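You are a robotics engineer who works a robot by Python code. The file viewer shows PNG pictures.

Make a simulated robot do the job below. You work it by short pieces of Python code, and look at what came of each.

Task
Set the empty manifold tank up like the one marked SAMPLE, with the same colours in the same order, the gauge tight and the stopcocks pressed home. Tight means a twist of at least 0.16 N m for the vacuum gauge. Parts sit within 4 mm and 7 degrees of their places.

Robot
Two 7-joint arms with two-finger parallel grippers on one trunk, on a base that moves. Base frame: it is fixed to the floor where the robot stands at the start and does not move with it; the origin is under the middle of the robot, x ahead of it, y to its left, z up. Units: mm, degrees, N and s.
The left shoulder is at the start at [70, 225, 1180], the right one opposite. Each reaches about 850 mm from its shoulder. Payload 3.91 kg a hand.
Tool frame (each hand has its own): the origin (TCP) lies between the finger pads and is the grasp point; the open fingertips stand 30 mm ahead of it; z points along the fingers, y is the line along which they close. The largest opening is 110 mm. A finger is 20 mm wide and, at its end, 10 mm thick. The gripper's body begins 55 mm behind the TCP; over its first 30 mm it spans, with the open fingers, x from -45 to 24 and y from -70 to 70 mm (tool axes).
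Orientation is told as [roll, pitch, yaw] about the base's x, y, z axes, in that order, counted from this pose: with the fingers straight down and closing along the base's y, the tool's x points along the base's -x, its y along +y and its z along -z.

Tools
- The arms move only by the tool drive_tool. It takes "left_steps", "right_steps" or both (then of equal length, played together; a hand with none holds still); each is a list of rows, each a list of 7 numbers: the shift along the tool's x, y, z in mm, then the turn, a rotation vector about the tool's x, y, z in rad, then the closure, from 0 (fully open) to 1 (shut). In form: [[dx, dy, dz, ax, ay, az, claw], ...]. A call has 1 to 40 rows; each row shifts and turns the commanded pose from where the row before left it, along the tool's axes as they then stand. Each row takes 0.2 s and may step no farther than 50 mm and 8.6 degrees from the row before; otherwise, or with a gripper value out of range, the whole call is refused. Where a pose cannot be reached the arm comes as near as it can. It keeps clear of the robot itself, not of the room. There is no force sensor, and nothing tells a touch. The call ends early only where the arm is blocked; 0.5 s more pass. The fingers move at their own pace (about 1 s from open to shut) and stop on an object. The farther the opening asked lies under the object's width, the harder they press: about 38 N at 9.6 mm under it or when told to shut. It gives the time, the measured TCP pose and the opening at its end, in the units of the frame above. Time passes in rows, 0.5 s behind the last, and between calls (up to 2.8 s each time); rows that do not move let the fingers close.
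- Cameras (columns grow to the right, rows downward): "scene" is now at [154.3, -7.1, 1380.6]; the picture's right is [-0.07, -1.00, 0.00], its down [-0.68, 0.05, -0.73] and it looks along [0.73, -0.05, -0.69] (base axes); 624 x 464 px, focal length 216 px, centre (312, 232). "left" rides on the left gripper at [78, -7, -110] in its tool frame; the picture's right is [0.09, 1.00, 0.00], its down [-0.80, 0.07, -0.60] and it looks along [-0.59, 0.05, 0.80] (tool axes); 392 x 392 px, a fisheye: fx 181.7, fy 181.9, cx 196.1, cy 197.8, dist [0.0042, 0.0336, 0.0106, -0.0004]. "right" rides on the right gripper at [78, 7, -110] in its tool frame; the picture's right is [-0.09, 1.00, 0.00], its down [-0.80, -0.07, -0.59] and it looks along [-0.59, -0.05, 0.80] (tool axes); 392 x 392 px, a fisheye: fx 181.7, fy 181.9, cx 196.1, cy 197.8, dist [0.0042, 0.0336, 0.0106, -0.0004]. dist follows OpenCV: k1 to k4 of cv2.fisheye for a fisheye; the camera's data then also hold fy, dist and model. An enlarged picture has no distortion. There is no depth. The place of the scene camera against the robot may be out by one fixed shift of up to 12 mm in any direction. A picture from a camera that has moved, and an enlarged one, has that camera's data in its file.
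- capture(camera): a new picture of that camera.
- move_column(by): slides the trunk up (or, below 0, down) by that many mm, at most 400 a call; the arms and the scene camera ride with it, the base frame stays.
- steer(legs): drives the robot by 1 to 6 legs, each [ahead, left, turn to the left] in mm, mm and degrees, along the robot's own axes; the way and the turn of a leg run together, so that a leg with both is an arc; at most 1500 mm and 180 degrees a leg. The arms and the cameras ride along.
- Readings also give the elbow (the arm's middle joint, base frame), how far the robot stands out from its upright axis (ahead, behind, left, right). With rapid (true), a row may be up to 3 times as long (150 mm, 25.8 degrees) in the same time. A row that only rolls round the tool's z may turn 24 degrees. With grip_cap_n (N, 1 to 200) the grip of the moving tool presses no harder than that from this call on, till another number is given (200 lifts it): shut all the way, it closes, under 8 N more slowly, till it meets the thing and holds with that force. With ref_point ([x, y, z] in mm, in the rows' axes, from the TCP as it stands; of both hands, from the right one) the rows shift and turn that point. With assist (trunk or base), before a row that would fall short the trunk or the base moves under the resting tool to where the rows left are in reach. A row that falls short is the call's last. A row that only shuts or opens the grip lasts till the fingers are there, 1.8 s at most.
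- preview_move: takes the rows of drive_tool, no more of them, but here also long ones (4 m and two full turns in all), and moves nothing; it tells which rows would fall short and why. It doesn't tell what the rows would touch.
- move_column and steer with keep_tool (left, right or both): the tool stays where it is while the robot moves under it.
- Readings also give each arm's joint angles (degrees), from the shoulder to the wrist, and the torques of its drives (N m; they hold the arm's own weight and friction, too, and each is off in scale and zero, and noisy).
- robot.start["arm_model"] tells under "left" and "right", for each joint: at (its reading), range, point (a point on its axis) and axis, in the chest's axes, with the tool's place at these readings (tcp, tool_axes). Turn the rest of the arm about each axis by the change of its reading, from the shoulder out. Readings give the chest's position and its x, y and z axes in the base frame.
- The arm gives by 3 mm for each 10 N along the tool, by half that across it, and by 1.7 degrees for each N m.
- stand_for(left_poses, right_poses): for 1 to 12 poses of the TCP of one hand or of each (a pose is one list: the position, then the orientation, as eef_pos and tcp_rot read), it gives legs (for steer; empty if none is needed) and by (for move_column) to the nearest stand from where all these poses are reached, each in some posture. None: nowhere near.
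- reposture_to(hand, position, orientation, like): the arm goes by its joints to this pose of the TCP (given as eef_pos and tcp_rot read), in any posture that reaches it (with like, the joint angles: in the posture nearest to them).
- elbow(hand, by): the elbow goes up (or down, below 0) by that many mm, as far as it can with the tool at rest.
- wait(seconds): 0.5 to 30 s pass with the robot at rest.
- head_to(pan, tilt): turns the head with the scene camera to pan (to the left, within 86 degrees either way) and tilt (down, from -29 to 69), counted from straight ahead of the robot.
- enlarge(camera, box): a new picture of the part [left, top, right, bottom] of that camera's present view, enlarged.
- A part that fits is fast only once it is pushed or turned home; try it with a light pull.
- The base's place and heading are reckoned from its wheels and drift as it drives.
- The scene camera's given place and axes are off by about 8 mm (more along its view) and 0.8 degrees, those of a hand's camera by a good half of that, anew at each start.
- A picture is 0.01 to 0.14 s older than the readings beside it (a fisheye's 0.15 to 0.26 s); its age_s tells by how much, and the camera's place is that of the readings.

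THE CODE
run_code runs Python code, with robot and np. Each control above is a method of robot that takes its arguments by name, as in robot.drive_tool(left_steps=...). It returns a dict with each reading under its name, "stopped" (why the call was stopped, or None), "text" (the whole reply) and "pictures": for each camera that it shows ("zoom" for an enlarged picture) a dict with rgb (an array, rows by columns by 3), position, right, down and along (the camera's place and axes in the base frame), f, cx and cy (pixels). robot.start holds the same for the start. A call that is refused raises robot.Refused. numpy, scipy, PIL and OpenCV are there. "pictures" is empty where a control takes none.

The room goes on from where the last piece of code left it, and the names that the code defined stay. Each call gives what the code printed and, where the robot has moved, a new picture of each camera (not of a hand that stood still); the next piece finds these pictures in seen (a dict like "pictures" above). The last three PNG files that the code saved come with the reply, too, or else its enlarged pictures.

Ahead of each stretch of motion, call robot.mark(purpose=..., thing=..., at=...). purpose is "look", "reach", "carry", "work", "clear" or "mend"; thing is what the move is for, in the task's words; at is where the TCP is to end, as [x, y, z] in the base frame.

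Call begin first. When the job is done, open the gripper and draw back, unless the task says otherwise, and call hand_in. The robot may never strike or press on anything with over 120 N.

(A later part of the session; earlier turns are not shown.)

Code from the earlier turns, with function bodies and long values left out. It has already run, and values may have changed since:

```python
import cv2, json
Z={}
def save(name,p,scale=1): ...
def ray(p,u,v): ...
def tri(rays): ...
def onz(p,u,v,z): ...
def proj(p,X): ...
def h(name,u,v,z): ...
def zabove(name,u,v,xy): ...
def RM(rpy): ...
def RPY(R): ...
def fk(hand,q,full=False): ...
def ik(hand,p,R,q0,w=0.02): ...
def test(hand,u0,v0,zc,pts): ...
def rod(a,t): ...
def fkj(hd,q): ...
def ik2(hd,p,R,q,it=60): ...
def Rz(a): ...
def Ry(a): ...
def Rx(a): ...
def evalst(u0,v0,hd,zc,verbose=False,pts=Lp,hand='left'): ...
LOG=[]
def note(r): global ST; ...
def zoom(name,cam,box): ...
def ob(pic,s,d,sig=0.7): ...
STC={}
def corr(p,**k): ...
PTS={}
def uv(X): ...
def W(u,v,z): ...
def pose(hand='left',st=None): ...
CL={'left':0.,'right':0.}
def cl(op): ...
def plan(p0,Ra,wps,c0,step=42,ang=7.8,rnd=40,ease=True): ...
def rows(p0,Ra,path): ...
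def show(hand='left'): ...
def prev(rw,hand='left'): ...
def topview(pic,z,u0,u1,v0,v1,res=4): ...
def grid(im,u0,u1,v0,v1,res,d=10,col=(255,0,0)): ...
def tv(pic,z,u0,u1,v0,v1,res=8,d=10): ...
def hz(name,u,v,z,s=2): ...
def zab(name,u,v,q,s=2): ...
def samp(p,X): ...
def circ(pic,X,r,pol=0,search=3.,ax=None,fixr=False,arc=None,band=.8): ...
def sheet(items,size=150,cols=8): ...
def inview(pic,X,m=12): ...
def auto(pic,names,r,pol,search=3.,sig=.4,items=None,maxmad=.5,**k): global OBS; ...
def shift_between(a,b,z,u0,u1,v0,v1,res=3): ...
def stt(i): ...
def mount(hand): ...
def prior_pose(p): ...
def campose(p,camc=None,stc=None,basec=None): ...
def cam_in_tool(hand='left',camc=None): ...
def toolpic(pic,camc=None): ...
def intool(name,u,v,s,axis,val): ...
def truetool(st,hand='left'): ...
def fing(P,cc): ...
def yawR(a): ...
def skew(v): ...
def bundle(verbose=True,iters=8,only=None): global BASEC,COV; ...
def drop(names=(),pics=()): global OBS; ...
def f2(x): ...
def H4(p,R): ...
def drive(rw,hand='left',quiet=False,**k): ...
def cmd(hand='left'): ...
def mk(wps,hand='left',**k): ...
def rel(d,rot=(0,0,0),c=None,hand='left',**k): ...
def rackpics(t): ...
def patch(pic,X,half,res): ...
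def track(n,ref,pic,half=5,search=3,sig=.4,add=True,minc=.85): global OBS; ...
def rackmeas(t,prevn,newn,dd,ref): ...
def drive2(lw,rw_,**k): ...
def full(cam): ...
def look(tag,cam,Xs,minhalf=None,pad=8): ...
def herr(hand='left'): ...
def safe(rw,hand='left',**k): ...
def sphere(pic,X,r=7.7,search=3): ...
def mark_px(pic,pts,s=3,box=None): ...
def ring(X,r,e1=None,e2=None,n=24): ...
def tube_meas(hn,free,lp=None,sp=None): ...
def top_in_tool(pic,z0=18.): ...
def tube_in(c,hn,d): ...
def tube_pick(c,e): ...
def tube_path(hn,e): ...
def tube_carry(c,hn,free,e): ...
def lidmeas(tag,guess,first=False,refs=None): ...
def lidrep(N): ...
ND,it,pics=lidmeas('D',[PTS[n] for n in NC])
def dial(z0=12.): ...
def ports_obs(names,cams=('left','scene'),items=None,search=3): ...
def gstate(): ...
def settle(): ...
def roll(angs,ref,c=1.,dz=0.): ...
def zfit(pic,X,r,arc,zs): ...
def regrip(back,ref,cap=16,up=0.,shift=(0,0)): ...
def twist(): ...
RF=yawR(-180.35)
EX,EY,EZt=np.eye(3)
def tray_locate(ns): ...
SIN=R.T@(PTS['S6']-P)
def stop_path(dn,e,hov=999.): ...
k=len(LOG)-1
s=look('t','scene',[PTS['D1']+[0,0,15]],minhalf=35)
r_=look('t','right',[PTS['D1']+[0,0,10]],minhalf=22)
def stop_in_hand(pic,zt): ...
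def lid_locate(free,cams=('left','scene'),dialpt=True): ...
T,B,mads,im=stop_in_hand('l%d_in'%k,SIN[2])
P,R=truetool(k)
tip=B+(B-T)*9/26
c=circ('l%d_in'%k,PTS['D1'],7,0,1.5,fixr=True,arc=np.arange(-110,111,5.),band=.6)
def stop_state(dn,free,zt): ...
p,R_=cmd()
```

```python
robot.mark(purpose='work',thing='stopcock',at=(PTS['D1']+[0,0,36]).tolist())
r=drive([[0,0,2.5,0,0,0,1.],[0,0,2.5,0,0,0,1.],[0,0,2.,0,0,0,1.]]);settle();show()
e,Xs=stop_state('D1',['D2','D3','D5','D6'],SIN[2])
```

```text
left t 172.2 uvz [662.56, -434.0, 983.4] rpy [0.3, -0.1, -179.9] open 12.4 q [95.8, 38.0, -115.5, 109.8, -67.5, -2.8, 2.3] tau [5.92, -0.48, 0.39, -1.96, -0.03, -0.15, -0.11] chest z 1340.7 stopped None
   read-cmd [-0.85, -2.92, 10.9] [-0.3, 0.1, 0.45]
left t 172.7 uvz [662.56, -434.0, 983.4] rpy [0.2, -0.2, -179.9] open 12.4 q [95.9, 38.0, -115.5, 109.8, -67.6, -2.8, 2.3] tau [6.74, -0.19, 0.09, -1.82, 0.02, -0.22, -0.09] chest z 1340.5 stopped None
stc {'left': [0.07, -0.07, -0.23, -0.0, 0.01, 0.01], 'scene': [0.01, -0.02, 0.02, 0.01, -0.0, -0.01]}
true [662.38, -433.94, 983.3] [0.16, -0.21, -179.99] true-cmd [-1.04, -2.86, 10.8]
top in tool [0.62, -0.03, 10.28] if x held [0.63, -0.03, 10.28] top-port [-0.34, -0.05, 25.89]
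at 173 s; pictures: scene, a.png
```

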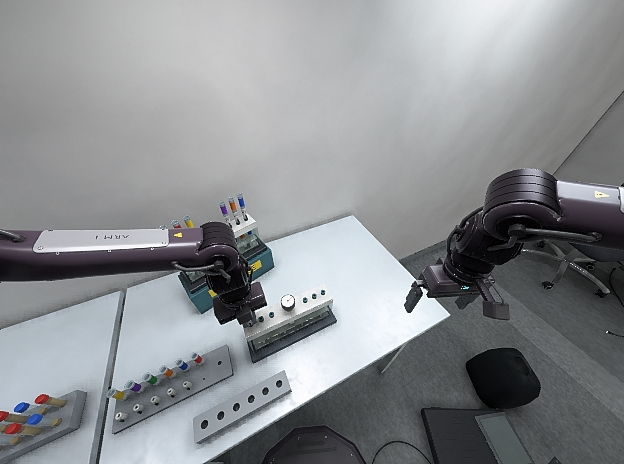

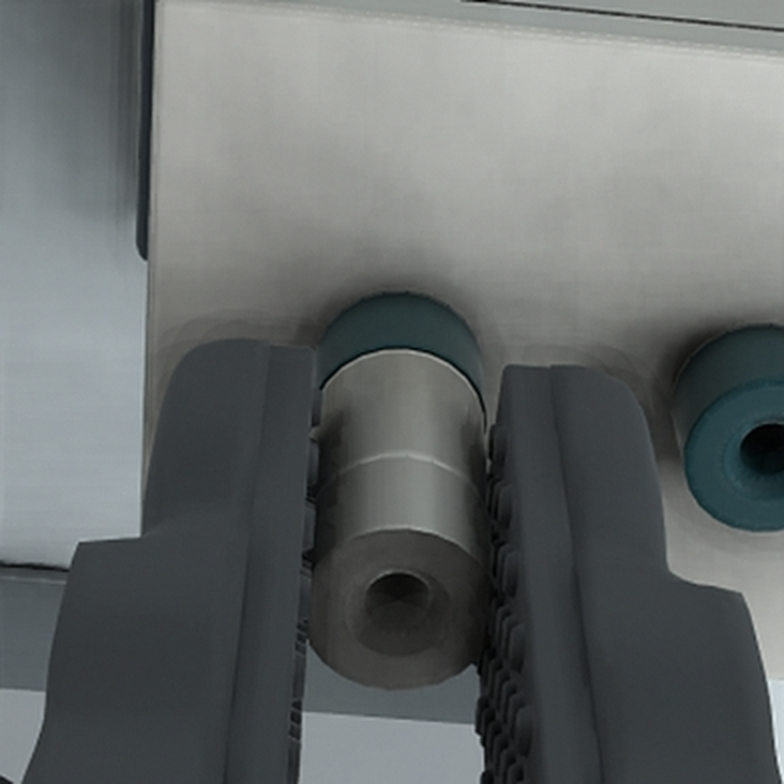

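```python
def pull_state(dn,other):
    """hand against the room (tray, block) and against the lid's ports, in the same pictures"""
    k=len(LOG)-1;nm='l%d_in'%k;zoom(nm,'left',[163,140,229,206])
    lb=look('b','left',[PTS['b1'],PTS['b3']],pad=12) if inview(full('left'),PTS['b1'],12) else None
    return nm
r=drive([[0,0,-5,0,0,0,1.],[0,0,-4.5,0,0,0,1.],[0,0,-2.3,0,0,0,1.]]);settle();show()
k=len(LOG)-1;nm='l%d_in'%k;zoom(nm,'left',[163,140,229,206])
ref='l%d_in'%(k-2)
save('a',np.hstack([Z[ref]['rgb'],Z[nm]['rgb']]),1.6)
r2=look('t','right',[PTS['D1']+[0,0,10]],minhalf=22);save('c',np.hstack([Z[r_]['rgb'],Z[r2]['rgb']]),1.6)
```

```text
left t 173.8 uvz [664.14, -434.1, 986.7] rpy [0.2, -0.3, 180.0] open 12.4 q [96.2, 38.5, -115.2, 110.7, -68.0, -2.7, 2.7] tau [13.28, 0.97, 5.11, -1.38, -0.89, 0.12, -0.05] chest z 1340.5 stopped None
   read-cmd [0.73, -3.02, 2.4] [-0.2, 0.3, 0.35]
left t 174.3 uvz [662.81, -433.13, 986.3] rpy [0.3, -0.3, 180.0] open 12.4 q [96.3, 38.6, -115.2, 110.8, -68.0, -2.7, 2.7] tau [13.08, 1.23, 4.84, -1.16, -0.99, 0.13, -0.11] chest z 1340.6 stopped None
at 174 s; pictures: scene, left, a.png, c.png
```

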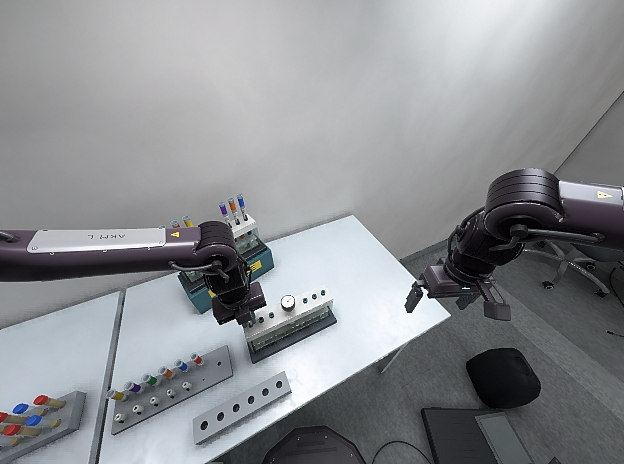

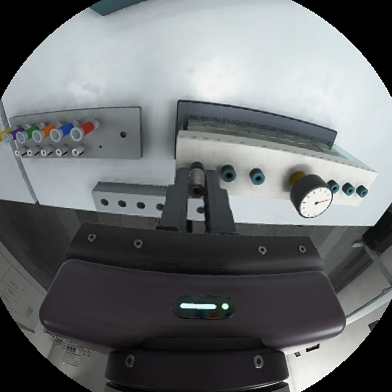

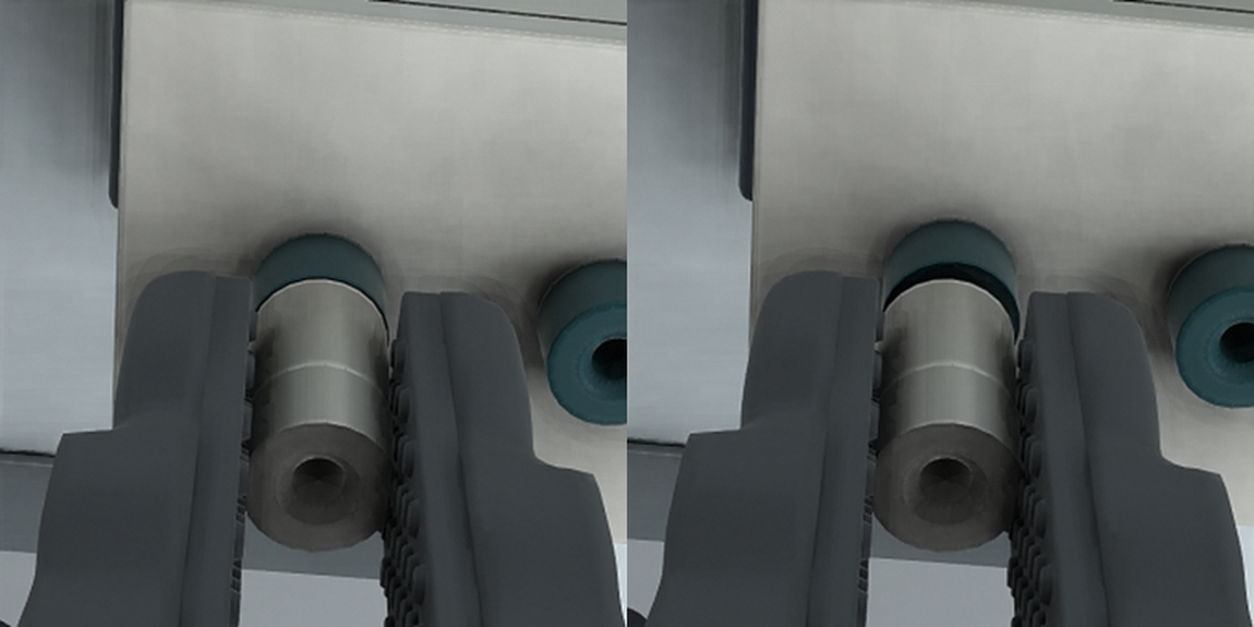

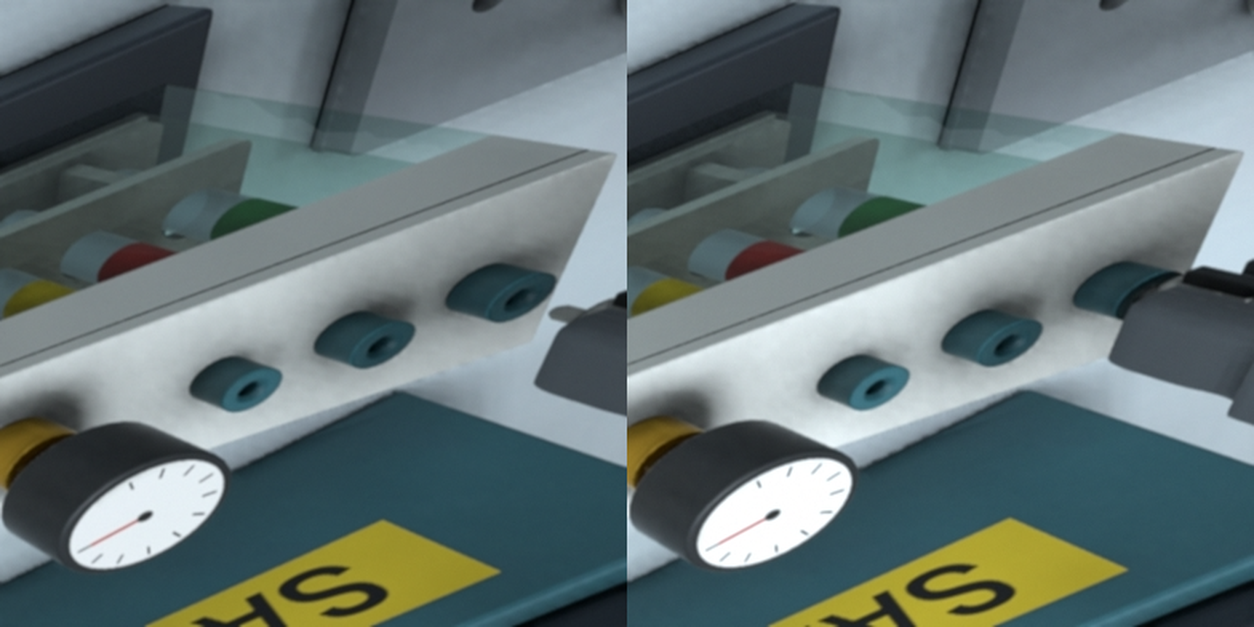

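```python
e,Xs=stop_state('D1',['D2','D3','D5','D6'],SIN[2])
# force along z from the joint torques
def fz(st,base):
    q=st['left_joint angles'];J=fkj('left',q)[2][:3]/1000
    dt=np.array(st['left_joint torques'])-np.array(base['left_joint torques'])
    w=1/np.array([.45,.45,.35,.3,.1,.08,.04])
    F=np.linalg.lstsq(J.T*w[:,None],dt*w,rcond=None)[0];return f2(uv(F))
k=len(LOG)-1
for i in range(k-7,k+1):print(i,LOG[i]['time'],fz(LOG[i],LOG[k-7]),LOG[i]['left_joint torques'])
```

```text
stc {'left': [0.13, 0.07, -0.43, -0.01, 0.06, 0.04], 'scene': [0.01, 0.01, 0.04, -0.0, 0.01, 0.01]}
true [662.46, -433.26, 986.56] [0.24, -0.3, 179.89] true-cmd [-0.96, -2.18, 2.26]
top in tool [0.62, -0.02, 10.28] if x held [0.63, -0.02, 10.28] top-port [-0.27, 0.6, 29.16]
80 168.7 [0.0, 0.0, 0.0] [13.27, 0.15, 6.03, -1.67, -0.27, 0.1, -0.09]
81 169.2 [0.28, -0.43, -1.49] [13.16, 0.59, 5.58, -1.67, -0.12, 0.05, -0.1]
82 170.9 [-0.13, 2.16, -5.32] [11.28, 1.15, 3.62, -1.49, -0.81, 0.14, -0.14]
83 171.4 [-0.17, 2.23, -4.37] [11.82, 0.72, 3.66, -1.04, -0.84, 0.08, -0.12]
84 172.2 [1.05, -1.17, -22.52] [5.92, -0.48, 0.39, -1.96, -0.03, -0.15, -0.11]
85 172.7 [1.4, -1.17, -22.08] [6.74, -0.19, 0.09, -1.82, 0.02, -0.22, -0.09]
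86 173.8 [-0.13, 2.44, 0.5] [13.28, 0.97, 5.11, -1.38, -0.89, 0.12, -0.05]
87 174.3 [-0.27, 2.85, 0.17] [13.08, 1.23, 4.84, -1.16, -0.99, 0.13, -0.11]
at 174 s; pictures: a.png
```

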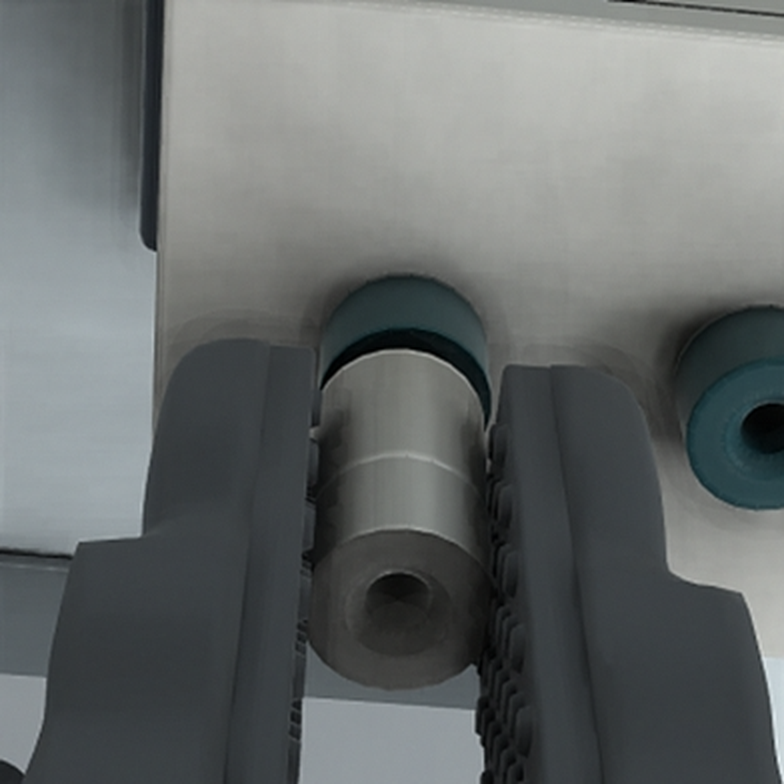

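```python
def gap(nm,B):
    """height of the stopcock's shoulder over the port's top, from the port's foot in the hand picture"""
    p=toolpic(nm);c=circ(p,B+[0,0,10.],7.,0,3,ax=(EX,EY),fixr=True,arc=np.arange(-60,61,3.),band=.5)
    o=p['position'];d=c['X']-o;X=o+d*(B[0]-o[0])/d[0];return round(X[2]-B[2]-10,2),round(X[1]-B[1],2)
for i in (83,85,87):print(i,gap('l%d_in'%i,B))
r=drive([[0,0,4,0,0,0,1.],[0,0,4,0,0,0,1.],[0,0,3,0,0,0,1.],[0,0,2,0,0,0,1.]]);settle()
k=len(LOG)-1;nm='l%d_in'%k;zoom(nm,'left',[163,140,229,206]);print('pressed',gap(nm,B),fz(ST,LOG[81]))
r=drive([[0,0,-4.5,0,0,0,1.],[0,0,-3.5,0,0,0,1.],[0,0,-1.7,0,0,0,1.],[0,0,-.7,0,0,0,1.]]);settle()
k=len(LOG)-1;nm='l%d_in'%k;zoom(nm,'left',[163,140,229,206]);print('pull',gap(nm,B),fz(ST,LOG[81]),fz(LOG[-2],LOG[81]))
e,Xs=stop_state('D1',['D2','D3','D5','D6'],SIN[2])
```

```text
83 (np.float64(-0.2), np.float64(0.05))
85 (np.float64(-0.23), np.float64(0.04))
87 (np.float64(2.89), np.float64(0.5))
left t 175.2 uvz [663.77, -433.41, 983.3] rpy [0.3, -0.1, -179.9] open 12.4 q [96.3, 37.6, -116.6, 109.7, -66.7, -2.7, 2.4] tau [4.12, -0.39, -0.85, -2.06, 0.02, -0.1, -0.12] chest z 1342.0 stopped None
   read-cmd [0.36, -2.33, 12.0] [-0.3, 0.1, 0.45]
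pressed (np.float64(-0.18), np.float64(0.04)) [1.5, -1.19, -24.82]
left t 176.7 uvz [664.0, -433.4, 983.3] rpy [0.2, -0.3, -179.9] open 12.4 q [96.5, 38.0, -116.4, 110.4, -66.9, -2.6, 2.7] tau [13.21, 1.48, 4.72, -1.05, -1.21, 0.05, -0.09] chest z 1340.9 stopped None
   read-cmd [0.58, -2.32, 1.6] [-0.2, 0.3, 0.45]
pull (np.float64(-0.15), np.float64(0.07)) [-0.57, 4.22, 2.15] [-0.26, 4.09, 2.23]
stc {'left': [0.43, 0.33, 0.42, -0.01, 0.02, 0.02], 'scene': [0.04, -0.01, 0.05, 0.0, 0.01, 0.01]}
true [662.58, -433.81, 983.42] [0.18, -0.41, 179.94] true-cmd [-0.84, -2.73, 1.72]
top in tool [0.58, -0.0, 10.28] if x held [0.63, -0.01, 10.22] top-port [-0.19, 0.04, 26.08]
at 177 s; pictures: scene, left, a.png
```

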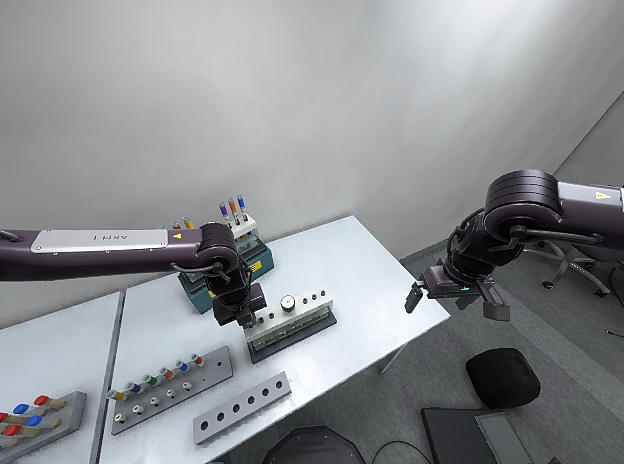

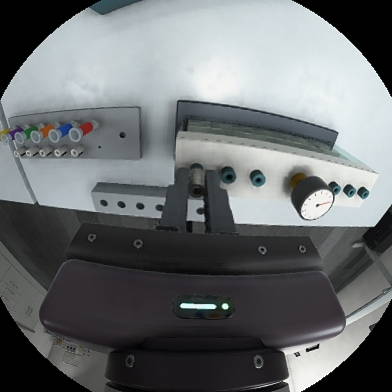

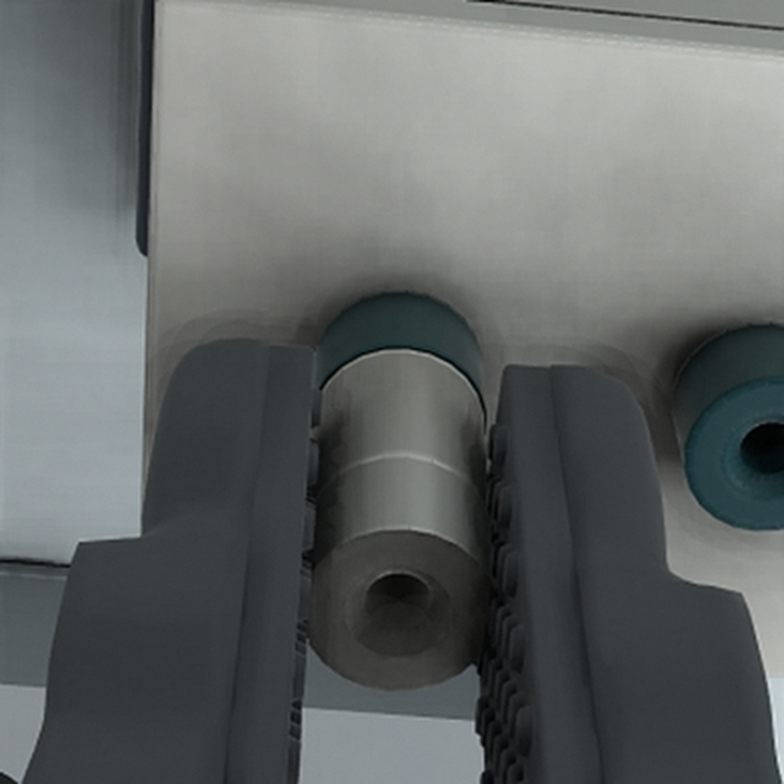

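```python
r=drive([[0,0,-.7,0,0,0,1.]]);settle()
k=len(LOG)-1;nm='l%d_in'%k;zoom(nm,'left',[163,140,229,206]);print('pull',gap(nm,B),fz(ST,LOG[81]),fz(LOG[-2],LOG[81]))
e,Xs=stop_state('D1',['D2','D3','D5','D6'],SIN[2])
```

```text
left t 177.5 uvz [663.94, -433.27, 983.3] rpy [0.2, -0.3, -179.8] open 12.4 q [96.4, 38.0, -116.4, 110.4, -66.9, -2.7, 2.7] tau [12.83, 1.08, 4.83, -0.86, -1.34, 0.16, -0.07] chest z 1341.2 stopped None
   read-cmd [0.53, -2.19, 0.9] [-0.2, 0.3, 0.55]
pull (np.float64(-0.15), np.float64(0.08)) [-0.98, 4.72, 2.57] [-0.89, 4.48, 2.61]
stc {'left': [0.11, -0.18, 0.27, 0.01, -0.05, 0.0], 'scene': [0.07, 0.01, 0.03, -0.0, 0.01, 0.01]}
true [662.52, -433.83, 983.41] [0.19, -0.33, 179.92] true-cmd [-0.9, -2.75, 1.01]
top in tool [0.58, -0.0, 10.28] if x held [0.63, -0.01, 10.21] top-port [-0.23, 0.02, 26.07]
at 178 s; pictures: scene, a.png
```

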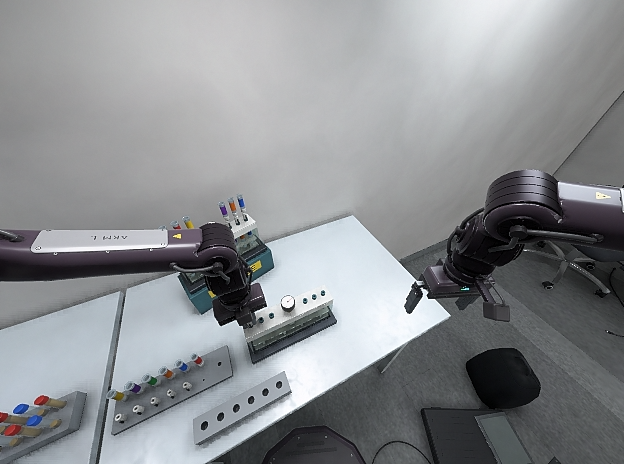

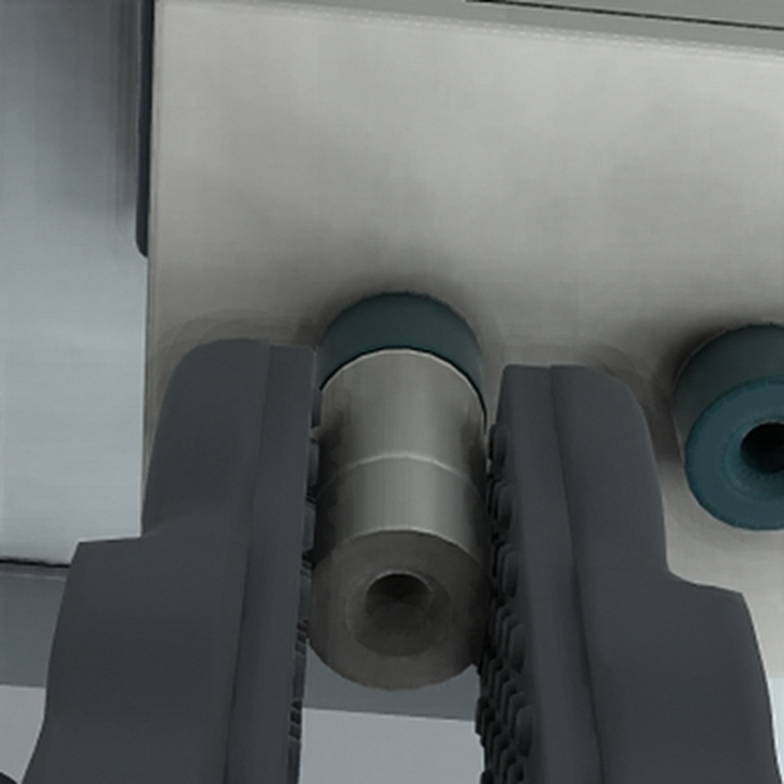

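```python
ETRAY=np.array([-1.2,-1.4,1.6]);EPORT=np.array([-.7,-2.7,2.7])
def stop_release(dn):
    robot.mark(purpose='clear',thing='stopcock',at=(PTS[dn]+[0,0,70]).tolist())
    drive([[0,0,.8,0,0,0,cl(19)],[0,0,0,0,0,0,cl(19)]],quiet=True)
def stop_pick(sn,others):
    t=uv(PTS[sn]);g=np.r_[t[:2],851]-ETRAY;q=uv(cmd()[0])
    robot.mark(purpose='reach',thing='stopcock',at=W(t[0],t[1],851).tolist())
    top=1026 if q[1]<-520 else 1020
    wp=[(W(q[0],q[1],top),None,cl(19))]
    if q[1]<-470: wp+=[(W(645,-420,1016),RF,cl(26))]
    wp+=[(W(640,-350 if q[1]<-470 else -375,985 if q[1]<-470 else 1005),RF,cl(28)),(W(g[0],g[1],905),RF,cl(28)),(W(*g),RF,cl(24))]
    r=safe(mk(wp,step=40,rnd=18)+[[0,0,0,0,0,0,cl(24)],[0,0,0,0,0,0,1.]])
    if r is None or not 11.5<ST['left_opening']<13.5:return None
    e=tray_locate(others);P,R=truetool(len(LOG)-1);S=R.T@(PTS[sn]-P);print('top in tool by map',f2(S));return S
def stop_path(dn,e,hov=996.):
    q=uv(cmd()[0]);t=np.r_[uv(PTS[dn])[:2],hov]-e
    top=1036 if t[1]<-520 else (1028 if t[1]<-450 else 1012)
    wp=[(W(q[0],q[1],903),None,None),(W(640,-345,1005 if t[1]<-450 else 995),None,None)]
    if t[1]<-480: wp+=[(W(648,-410,top),None,None)]
    return wp+[(W(t[0]-3,t[1]+6,top),None,None),(W(*t),None,None)]
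def stop_carry(dn,free,S):
    robot.mark(purpose='carry',thing='stopcock',at=(PTS[dn]+[0,0,37]).tolist())
    if safe(mk(stop_path(dn,EPORT),step=38,rnd=16)) is None:return None
    settle();k=len(LOG)-1;nm='l%d_in'%k;zoom(nm,'left',[163,140,229,206])
    lid_locate(free);T,B,mads,im=stop_in_hand(nm,S[2]);P,R=truetool(k);tip=B+(B-T)*9/26
    c=circ(nm,PTS[dn],7,0,1.5,fixr=True,arc=np.arange(-100,101,5.),band=.6)
    d=uv(P+R@tip-c['X']);print('top',f2(T),'bottom',f2(B),mads,'port seen at',f2(uv(c['X']-PTS[dn])),'tip-port',f2(d))
    r2=look('t','right',[PTS[dn]+[0,0,10]],minhalf=22)
    save('a',np.hstack([cv2.resize(im,(600,600)),mark_px(r2,ring(PTS[dn],7)+[P+R@(B+(B-T)*t/26) for t in range(0,10,3)],5,(PTS[dn]+[0,0,5],600))]))
    return d,T,B
stop_release('D1')
S=stop_pick('S5',['S4','S3'])
if S is not None: res=stop_carry('D2',['D3','D5','D6'],S)
```

```text
left t 182.8 uvz [633.49, -229.95, 850.4] rpy [-0.1, -0.2, -180.0] open 12.6 q [77.1, 70.5, -124.2, 111.4, -46.9, -19.4, -33.4] tau [7.68, 2.73, 3.78, 0.6, -0.21, 0.01, -0.08] chest z 1340.8 stopped None
   read-cmd [-1.17, -1.3, 1.0] [0.1, 0.2, 0.35]
skip l95_tr S4 (np.float64(6.75), np.float64(0.65))
skip l95_tr S3 (np.float64(6.75), np.float64(0.36))
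true [633.09, -229.84, 850.86] [-0.12, -0.39, 179.84] true-cmd [-1.56, -1.19, 1.46]
top in tool by map [0.44, 0.23, 10.98]
left t 185.7 uvz [661.26, -462.06, 995.3] rpy [-0.1, -0.1, -180.0] open 12.6 q [97.6, 32.6, -114.6, 107.7, -68.6, 0.0, 5.8] tau [13.71, 0.9, 6.01, -1.39, -0.09, -0.03, -0.03] chest z 1340.6 stopped None
   read-cmd [-2.59, -0.88, 2.0] [0.1, 0.1, 0.35]
stc {'left': [0.4, -0.62, -0.93, 0.02, 0.01, 0.0], 'scene': [-0.03, -0.07, -0.04, 0.0, 0.0, 0.01]}
true [662.0, -462.54, 995.6] [-0.11, -0.14, 179.87] true-cmd [-1.85, -1.36, 2.3]
top [0.66, -0.02, 10.98] bottom [0.89, 0.06, 36.98] (np.float64(0.15), np.float64(0.11)) port seen at [-0.06, -0.02, 0.0] tip-port [-0.22, 1.33, 2.46]
at 186 s; pictures: scene, left, a.png
```

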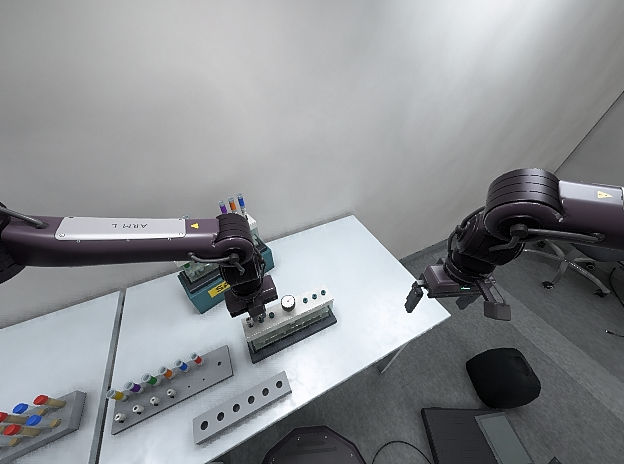

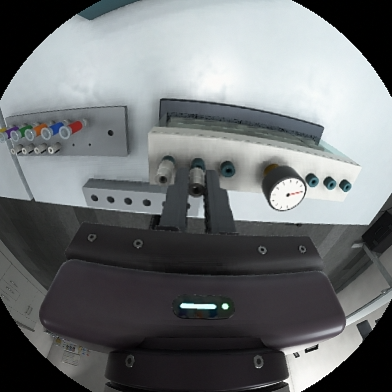

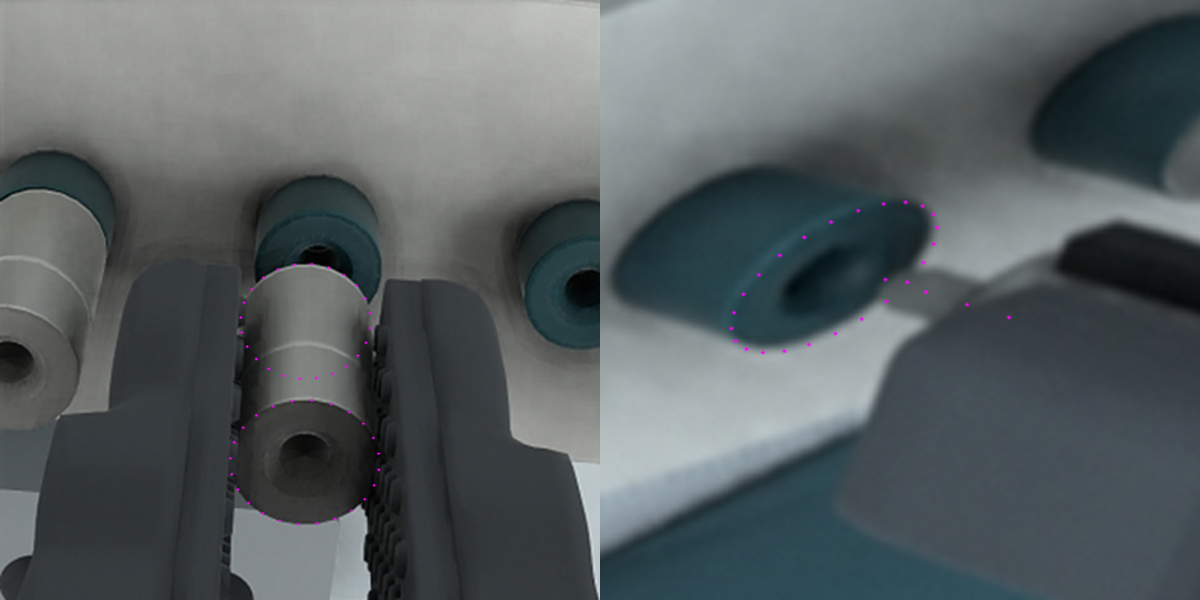

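```python
def stop_in(dn,res):
    d,T,B=res;base=ST;p,R=cmd();h=d[2]+9
    robot.mark(purpose='work',thing='stopcock',at=(PTS[dn]+[0,0,37]).tolist())
    path=[(p+W(-d[0],-d[1],-z),R,1.) for z in (1.,3.,6.,h-2,h+1,h+4,h+7,h+8.5)]
    drive(rows(p,R,path));settle()
    k=len(LOG)-1;nm='l%d_in'%k;zoom(nm,'left',[163,140,229,206]);g1=gap(nm,B);print('pressed',g1,fz(ST,base));im1=Z[nm]['rgb']
    if abs(g1[0])>.9:save('a',im1,2);return False
    drive([[0,0,-4.5,0,0,0,1.],[0,0,-3.5,0,0,0,1.],[0,0,-1.4,0,0,0,1.]]);settle()
    k=len(LOG)-1;nm='l%d_in'%k;zoom(nm,'left',[163,140,229,206]);g2=gap(nm,B);print('pull',g2,fz(ST,base))
    save('b',np.hstack([im1,Z[nm]['rgb']]),1.5)
    return abs(g2[0]-g1[0])<.3
ok=stop_in('D2',res);print(ok)
```

```text
left t 187.8 uvz [661.83, -463.58, 983.5] rpy [-0.1, -0.1, 179.9] open 12.6 q [95.9, 31.8, -115.2, 105.9, -67.4, -1.0, 4.7] tau [7.96, -0.62, 1.65, -2.74, 0.36, -0.39, -0.12] chest z 1341.0 stopped None
   read-cmd [-2.24, -1.08, 10.16] [0.1, 0.1, 0.25]
pressed (np.float64(-0.29), np.float64(0.06)) [2.06, -2.62, -18.45]
left t 189.4 uvz [663.89, -464.09, 985.3] rpy [-0.1, -0.2, -180.0] open 12.6 q [97.6, 31.7, -116.4, 106.8, -66.8, -0.1, 5.7] tau [13.91, 0.68, 5.64, -1.78, -0.26, -0.1, -0.13] chest z 1338.1 stopped None
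   read-cmd [-0.18, -1.59, 2.56] [0.1, 0.2, 0.35]
pull (np.float64(0.59), np.float64(0.16)) [0.83, 0.17, -0.42]
False
at 190 s; pictures: scene, left, b.png
```

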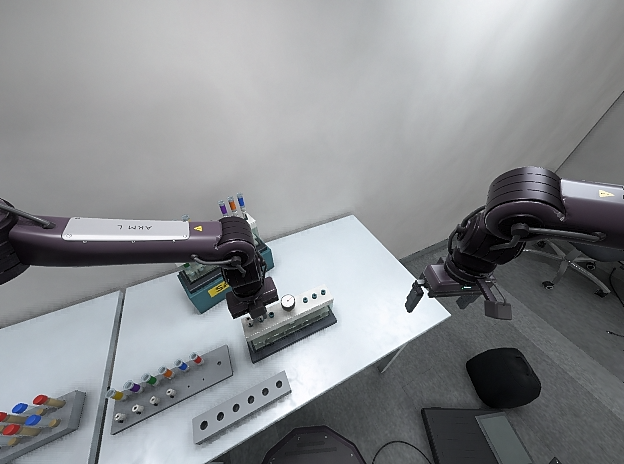

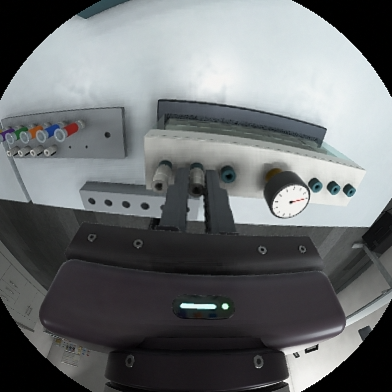

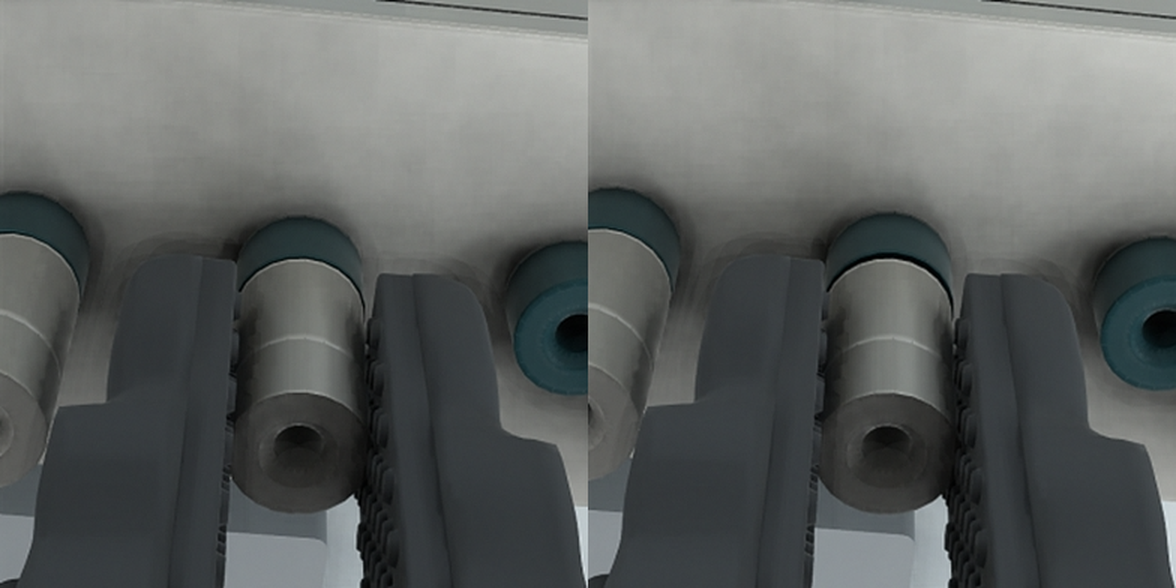

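```python
B2=res[2];base=LOG[97];print([ (i,LOG[i]['time']) for i in range(95,len(LOG))])
def gsnap(B,base,tag=''):
    k=len(LOG)-1;nm='l%d_in'%k;zoom(nm,'left',[163,140,229,206]);p=toolpic(nm)
    t=circ(p,B-[0,0,26.],6.75,0,4,ax=(EX,EY),fixr=True,arc=np.r_[np.arange(-50,51,4.),np.arange(130,231,4.)],band=.5)
    b=circ(p,t['X']+[0,0,26.],6.75,0,1.2,ax=(EX,EY),fixr=True,arc=np.arange(-56,57,3.),band=.5)
    o=p['position'];d=b['X']-o;Bn=o+d*(B[0]-o[0])/d[0]
    g=gap(nm,Bn);print(tag,'gap',f2(g),'slip',round(Bn[2]-B[2],2),'F',fz(ST,base),fz(LOG[-2],base),'read-cmd',f2(uv(pose()[0]-cmd()[0])));return g,nm
r=drive([[0,0,3.5,0,0,0,1.]]*3+[[0,0,2.,0,0,0,1.],[0,0,1.5,0,0,0,1.]]);settle()
g,n1=gsnap(B2,base,'pressed');save('a',Z[n1],1.5)
```

```text
[(95, 182.8), (96, 185.7), (97, 186.2), (98, 187.8), (99, 188.3), (100, 189.4), (101, 189.9)]
left t 191.0 uvz [662.33, -463.14, 983.5] rpy [-0.1, -0.1, -180.0] open 12.6 q [97.0, 31.3, -116.3, 105.8, -66.6, -0.2, 5.1] tau [3.85, -1.34, -1.0, -2.63, 1.2, -0.63, -0.13] chest z 1338.9 stopped None
   read-cmd [-1.73, -0.64, 14.76] [0.1, 0.1, 0.35]
pressed gap [-0.29, 0.09] slip -0.11 F [2.76, -5.98, -30.42] [2.88, -5.73, -32.52] read-cmd [-1.73, -0.64, 14.76]
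at 192 s; pictures: scene, a.png
```

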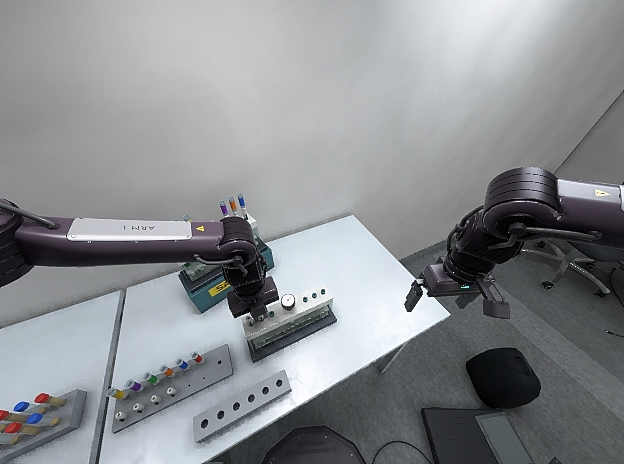

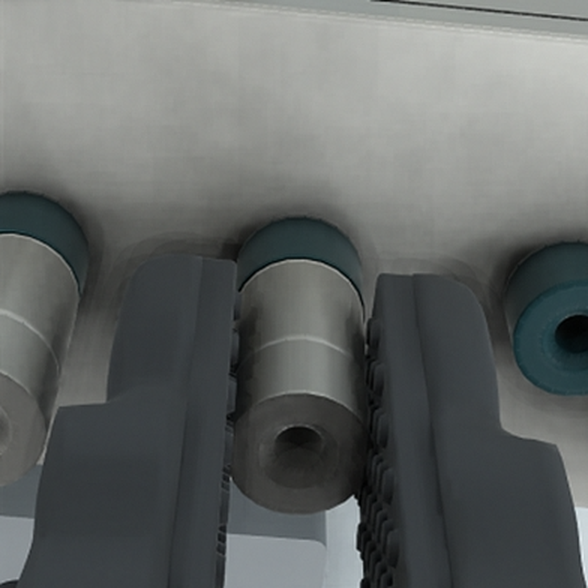

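```python
r=drive([[0,0,-4,0,0,0,1.],[0,0,-4,0,0,0,1.],[0,0,-2.5,0,0,0,1.],[0,0,-1.5,0,0,0,1.],[0,0,-.8,0,0,0,1.]],quiet=True);settle()
g,n2=gsnap(B2,base,'neutral')
for i in range(3):
    r=drive([[0,0,-.7,0,0,0,1.]],quiet=True);settle()
    g,n3=gsnap(B2,base,'pull%d'%i);print(ST['left_eef_pos'],ST['chest position'])
    if g[0]>.1:break
save('a',np.hstack([Z[n2]['rgb'],Z[n3]['rgb']]),1.5)
```

```text
neutral gap [-0.25, 0.11] slip -0.17 F [2.76, -0.71, -1.71] [3.15, -0.76, -0.69] read-cmd [-1.55, -0.71, 1.96]
pull0 gap [-0.26, 0.09] slip -0.17 F [1.15, 0.49, 1.94] [1.2, 0.73, 2.75] read-cmd [-1.6, -0.58, 1.26]
[787.7, -181.2, 983.5] [364.2, -303.6, 1339.2]
pull1 gap [-0.3, 0.08] slip -0.16 F [2.07, 0.03, 2.43] [2.09, 0.19, 4.35] read-cmd [-1.46, -0.75, 1.06]
[787.9, -181.3, 984.0] [364.0, -303.6, 1339.3]
pull2 gap [1.1, -0.04] slip -0.11 F [1.18, -0.29, 0.12] [0.3, 0.24, 1.58] read-cmd [0.25, -2.95, 2.76]
[790.3, -182.7, 986.4] [364.0, -303.6, 1339.3]
at 196 s; pictures: scene, a.png
```

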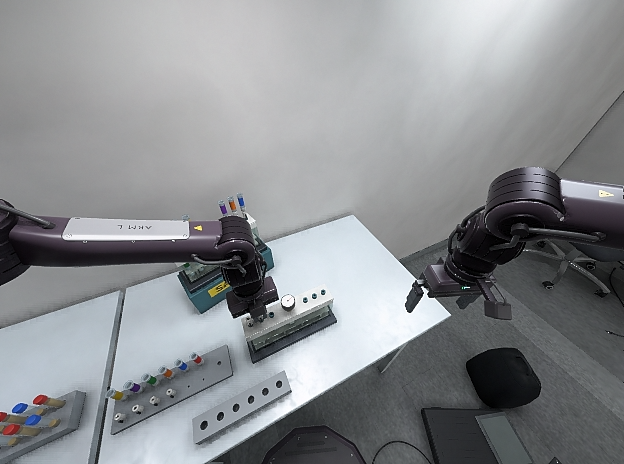

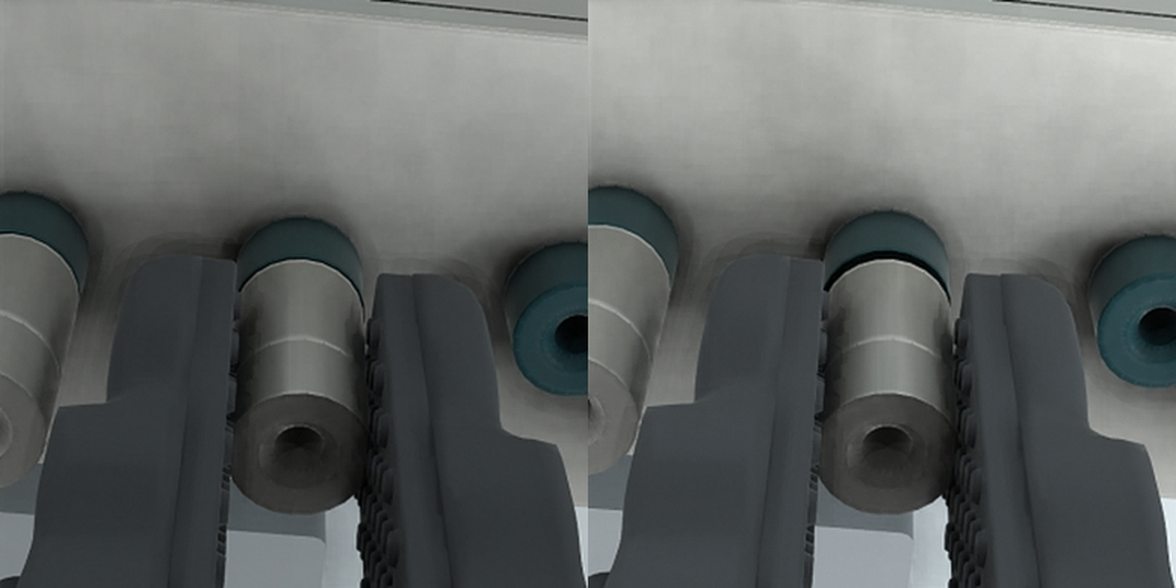

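```python
import inspect
print(cmd('left')); print(pose('left')); print(CL)
```

```text
(array([ 789. , -180.1,  983.6]), array([[ 0.9,  0.4, -0. ],
       [ 0.4, -0.9,  0. ],
       [ 0. ,  0. , -1. ]]))
(array([ 790.3, -182.7,  986.4]), array([[ 0.9,  0.4, -0. ],
       [ 0.4, -0.9,  0. ],
       [-0. , -0. , -1. ]]))
{'left': 1.0, 'right': 0.0}
at 196 s; pictures: none, as the robot has not moved
```

```python
for i in range(90,len(LOG)):
    s=LOG[i]
    if 'cmd_left' in s:
        print(i,s.get('time'),f2(uv(s['cmd_left'][:3,3])),[ [round(x,1) for x in r[:3]] for r in s['rows']][:10])
print(len(LOG), [k for k in LOG[-1].keys()])
print(ETRAY,EPORT,B2)
```

```text
90 176.7 [663.42, -431.08, 981.7] [[0, 0, -4.5], [0, 0, -3.5], [0, 0, -1.7], [0, 0, -0.7]]
92 177.5 [663.42, -431.08, 982.4] [[0, 0, -0.7]]
94 179.2 [663.42, -431.08, 981.6] [[0, 0, 0.8], [0, 0, 0]]
95 182.8 [634.66, -228.65, 849.4] [[0.0, 0.0, -17.6], [-5.5, -12.9, -17.2], [-13.2, -31.3, 8.4], [-5.9, -29.9, 15.5], [-1.2, -29.0, 19.8], [-1.2, -29.0, 19.8], [-1.2, -29.0, 19.8], [-1.2, -28.9, 19.9], [-0.5, -12.3, 28.7], [0.0, 0.0, 24.6]]
96 185.7 [663.85, -461.18, 993.3] [[0.0, -0.0, -17.1], [0.1, 2.2, -33.1], [1.1, 21.6, -24.3], [1.3, 25.6, -22.5], [1.3, 25.6, -22.5], [1.3, 25.6, -22.5], [3.3, 28.5, -16.3], [6.4, 32.8, -6.9], [6.4, 32.8, -6.9], [5.9, 29.1, -1.4]]
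98 187.8 [664.07, -462.5, 973.34] [[0.2, 1.3, 1.0], [-0.0, -0.0, 2.0], [-0.0, -0.0, 3.0], [-0.0, -0.0, 3.5], [-0.0, -0.0, 3.0], [-0.0, -0.0, 3.0], [-0.0, -0.0, 3.0], [-0.0, -0.0, 1.5]]
100 189.4 [664.07, -462.5, 982.74] [[0, 0, -4.5], [0, 0, -3.5], [0, 0, -1.4]]
102 191.0 [664.07, -462.5, 968.74] [[0, 0, 3.5], [0, 0, 3.5], [0, 0, 3.5], [0, 0, 2.0], [0, 0, 1.5]]
104 192.6 [664.07, -462.5, 981.54] [[0, 0, -4], [0, 0, -4], [0, 0, -2.5], [0, 0, -1.5], [0, 0, -0.8]]
106 193.5 [664.07, -462.5, 982.24] [[0, 0, -0.7]]
108 194.6 [664.07, -462.5, 982.94] [[0, 0, -0.7]]
110 195.8 [664.07, -462.5, 983.64] [[0, 0, -0.7]]
112 ['stopped', 'text', 'time', 'left_eef_pos', 'left_tcp_rot', 'left_opening', 'left_joint angles', 'left_joint torques', 'left_elbow', 'right_eef_pos', 'right_tcp_rot', 'right_opening', 'right_joint angles', 'right_joint torques', 'right_elbow', 'trunk travel left (down, up)', 'robot x, y, heading', 'stands out', 'chest position', 'chest axes', 'head pan, tilt']
[-1.2 -1.4  1.6] [-0.7 -2.7  2.7] [ 0.9  0.1 37. ]
at 196 s; pictures: none, as the robot has not moved
```

```python
robot.mark(purpose='work',thing='stopcock',at=(PTS['D2']+[0,0,37]).tolist())
drive([[0,0,z,0,0,0,1.] for z in (3.5,3.5,3.5,2.5,1.5)]);settle()
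g1,n1=gsnap(B2,base,'pressed')
drive([[0,0,z,0,0,0,1.] for z in (-4,-4,-2.5,-1.2,-.5)]);settle()
g2,n2=gsnap(B2,base,'neutral')
print(f2(uv(cmd()[0])))
save('a',np.hstack([Z[n1]['rgb'],Z[n2]['rgb']]),1.5)
```

```text
left t 197.4 uvz [663.01, -465.46, 983.8] rpy [-0.1, -0.2, -180.0] open 12.7 q [96.7, 31.4, -116.0, 105.5, -66.8, -0.1, 4.7] tau [4.86, -0.62, -0.89, -3.93, 1.05, -1.13, -0.1] chest z 1338.0 stopped None
   read-cmd [-1.05, -2.96, 14.66] [0.1, 0.2, 0.35]
pressed gap [-0.36, 0.09] slip -0.33 F [5.31, -5.41, -30.72] [5.63, -5.37, -31.96] read-cmd [-1.05, -2.96, 14.76]
left t 199.2 uvz [663.05, -465.37, 983.9] rpy [-0.1, -0.3, -179.9] open 12.6 q [96.9, 31.8, -115.8, 106.6, -67.0, -0.5, 5.3] tau [13.98, 1.24, 5.37, -1.93, -0.22, -0.31, -0.05] chest z 1338.0 stopped None
   read-cmd [-1.02, -2.87, 2.56] [0.1, 0.3, 0.45]
neutral gap [-0.31, 0.09] slip -0.31 F [0.82, 0.61, -0.45] [1.51, 0.0, -1.2] read-cmd [-1.02, -2.87, 2.56]
[664.07, -462.5, 981.34]
at 200 s; pictures: scene, a.png
```

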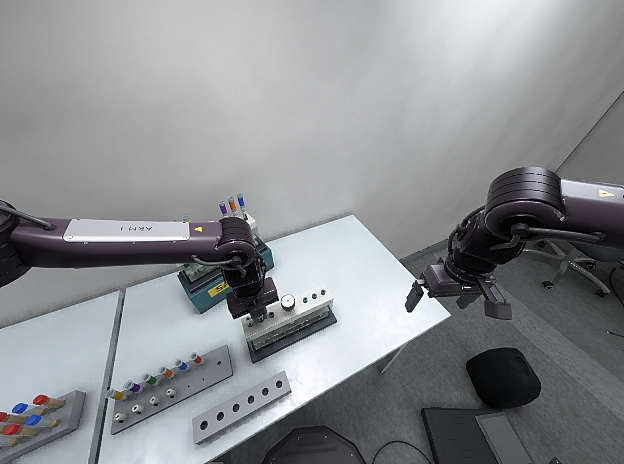

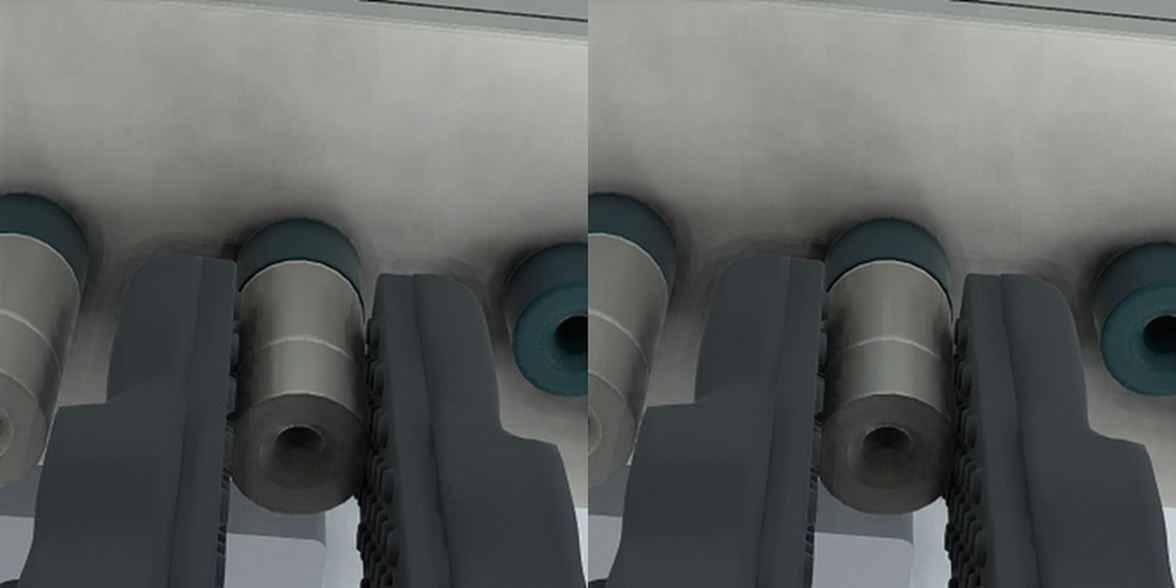

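```python
stop_release('D2')
S=stop_pick('S4',['S3','S2','S1'])
print(S)
```

```text
left t 204.4 uvz [633.28, -192.01, 852.5] rpy [0.0, -0.2, -180.0] open 12.4 q [75.9, 77.5, -123.5, 111.2, -45.5, -18.3, -40.9] tau [6.08, 4.12, 3.42, 0.6, -0.38, -0.04, -0.11] chest z 1340.9 stopped None
   read-cmd [-1.54, -1.35, 3.1] [0.0, 0.2, 0.35]
skip l117_tr S2 (np.float64(6.75), np.float64(0.36))
true [632.39, -191.57, 852.71] [0.01, -0.19, 179.77] true-cmd [-2.43, -0.91, 3.31]
top in tool by map [1.26, 0.45, 12.74]
[ 1.3  0.5 12.7]
at 204 s; pictures: scene, left, 643_zoom.png
```

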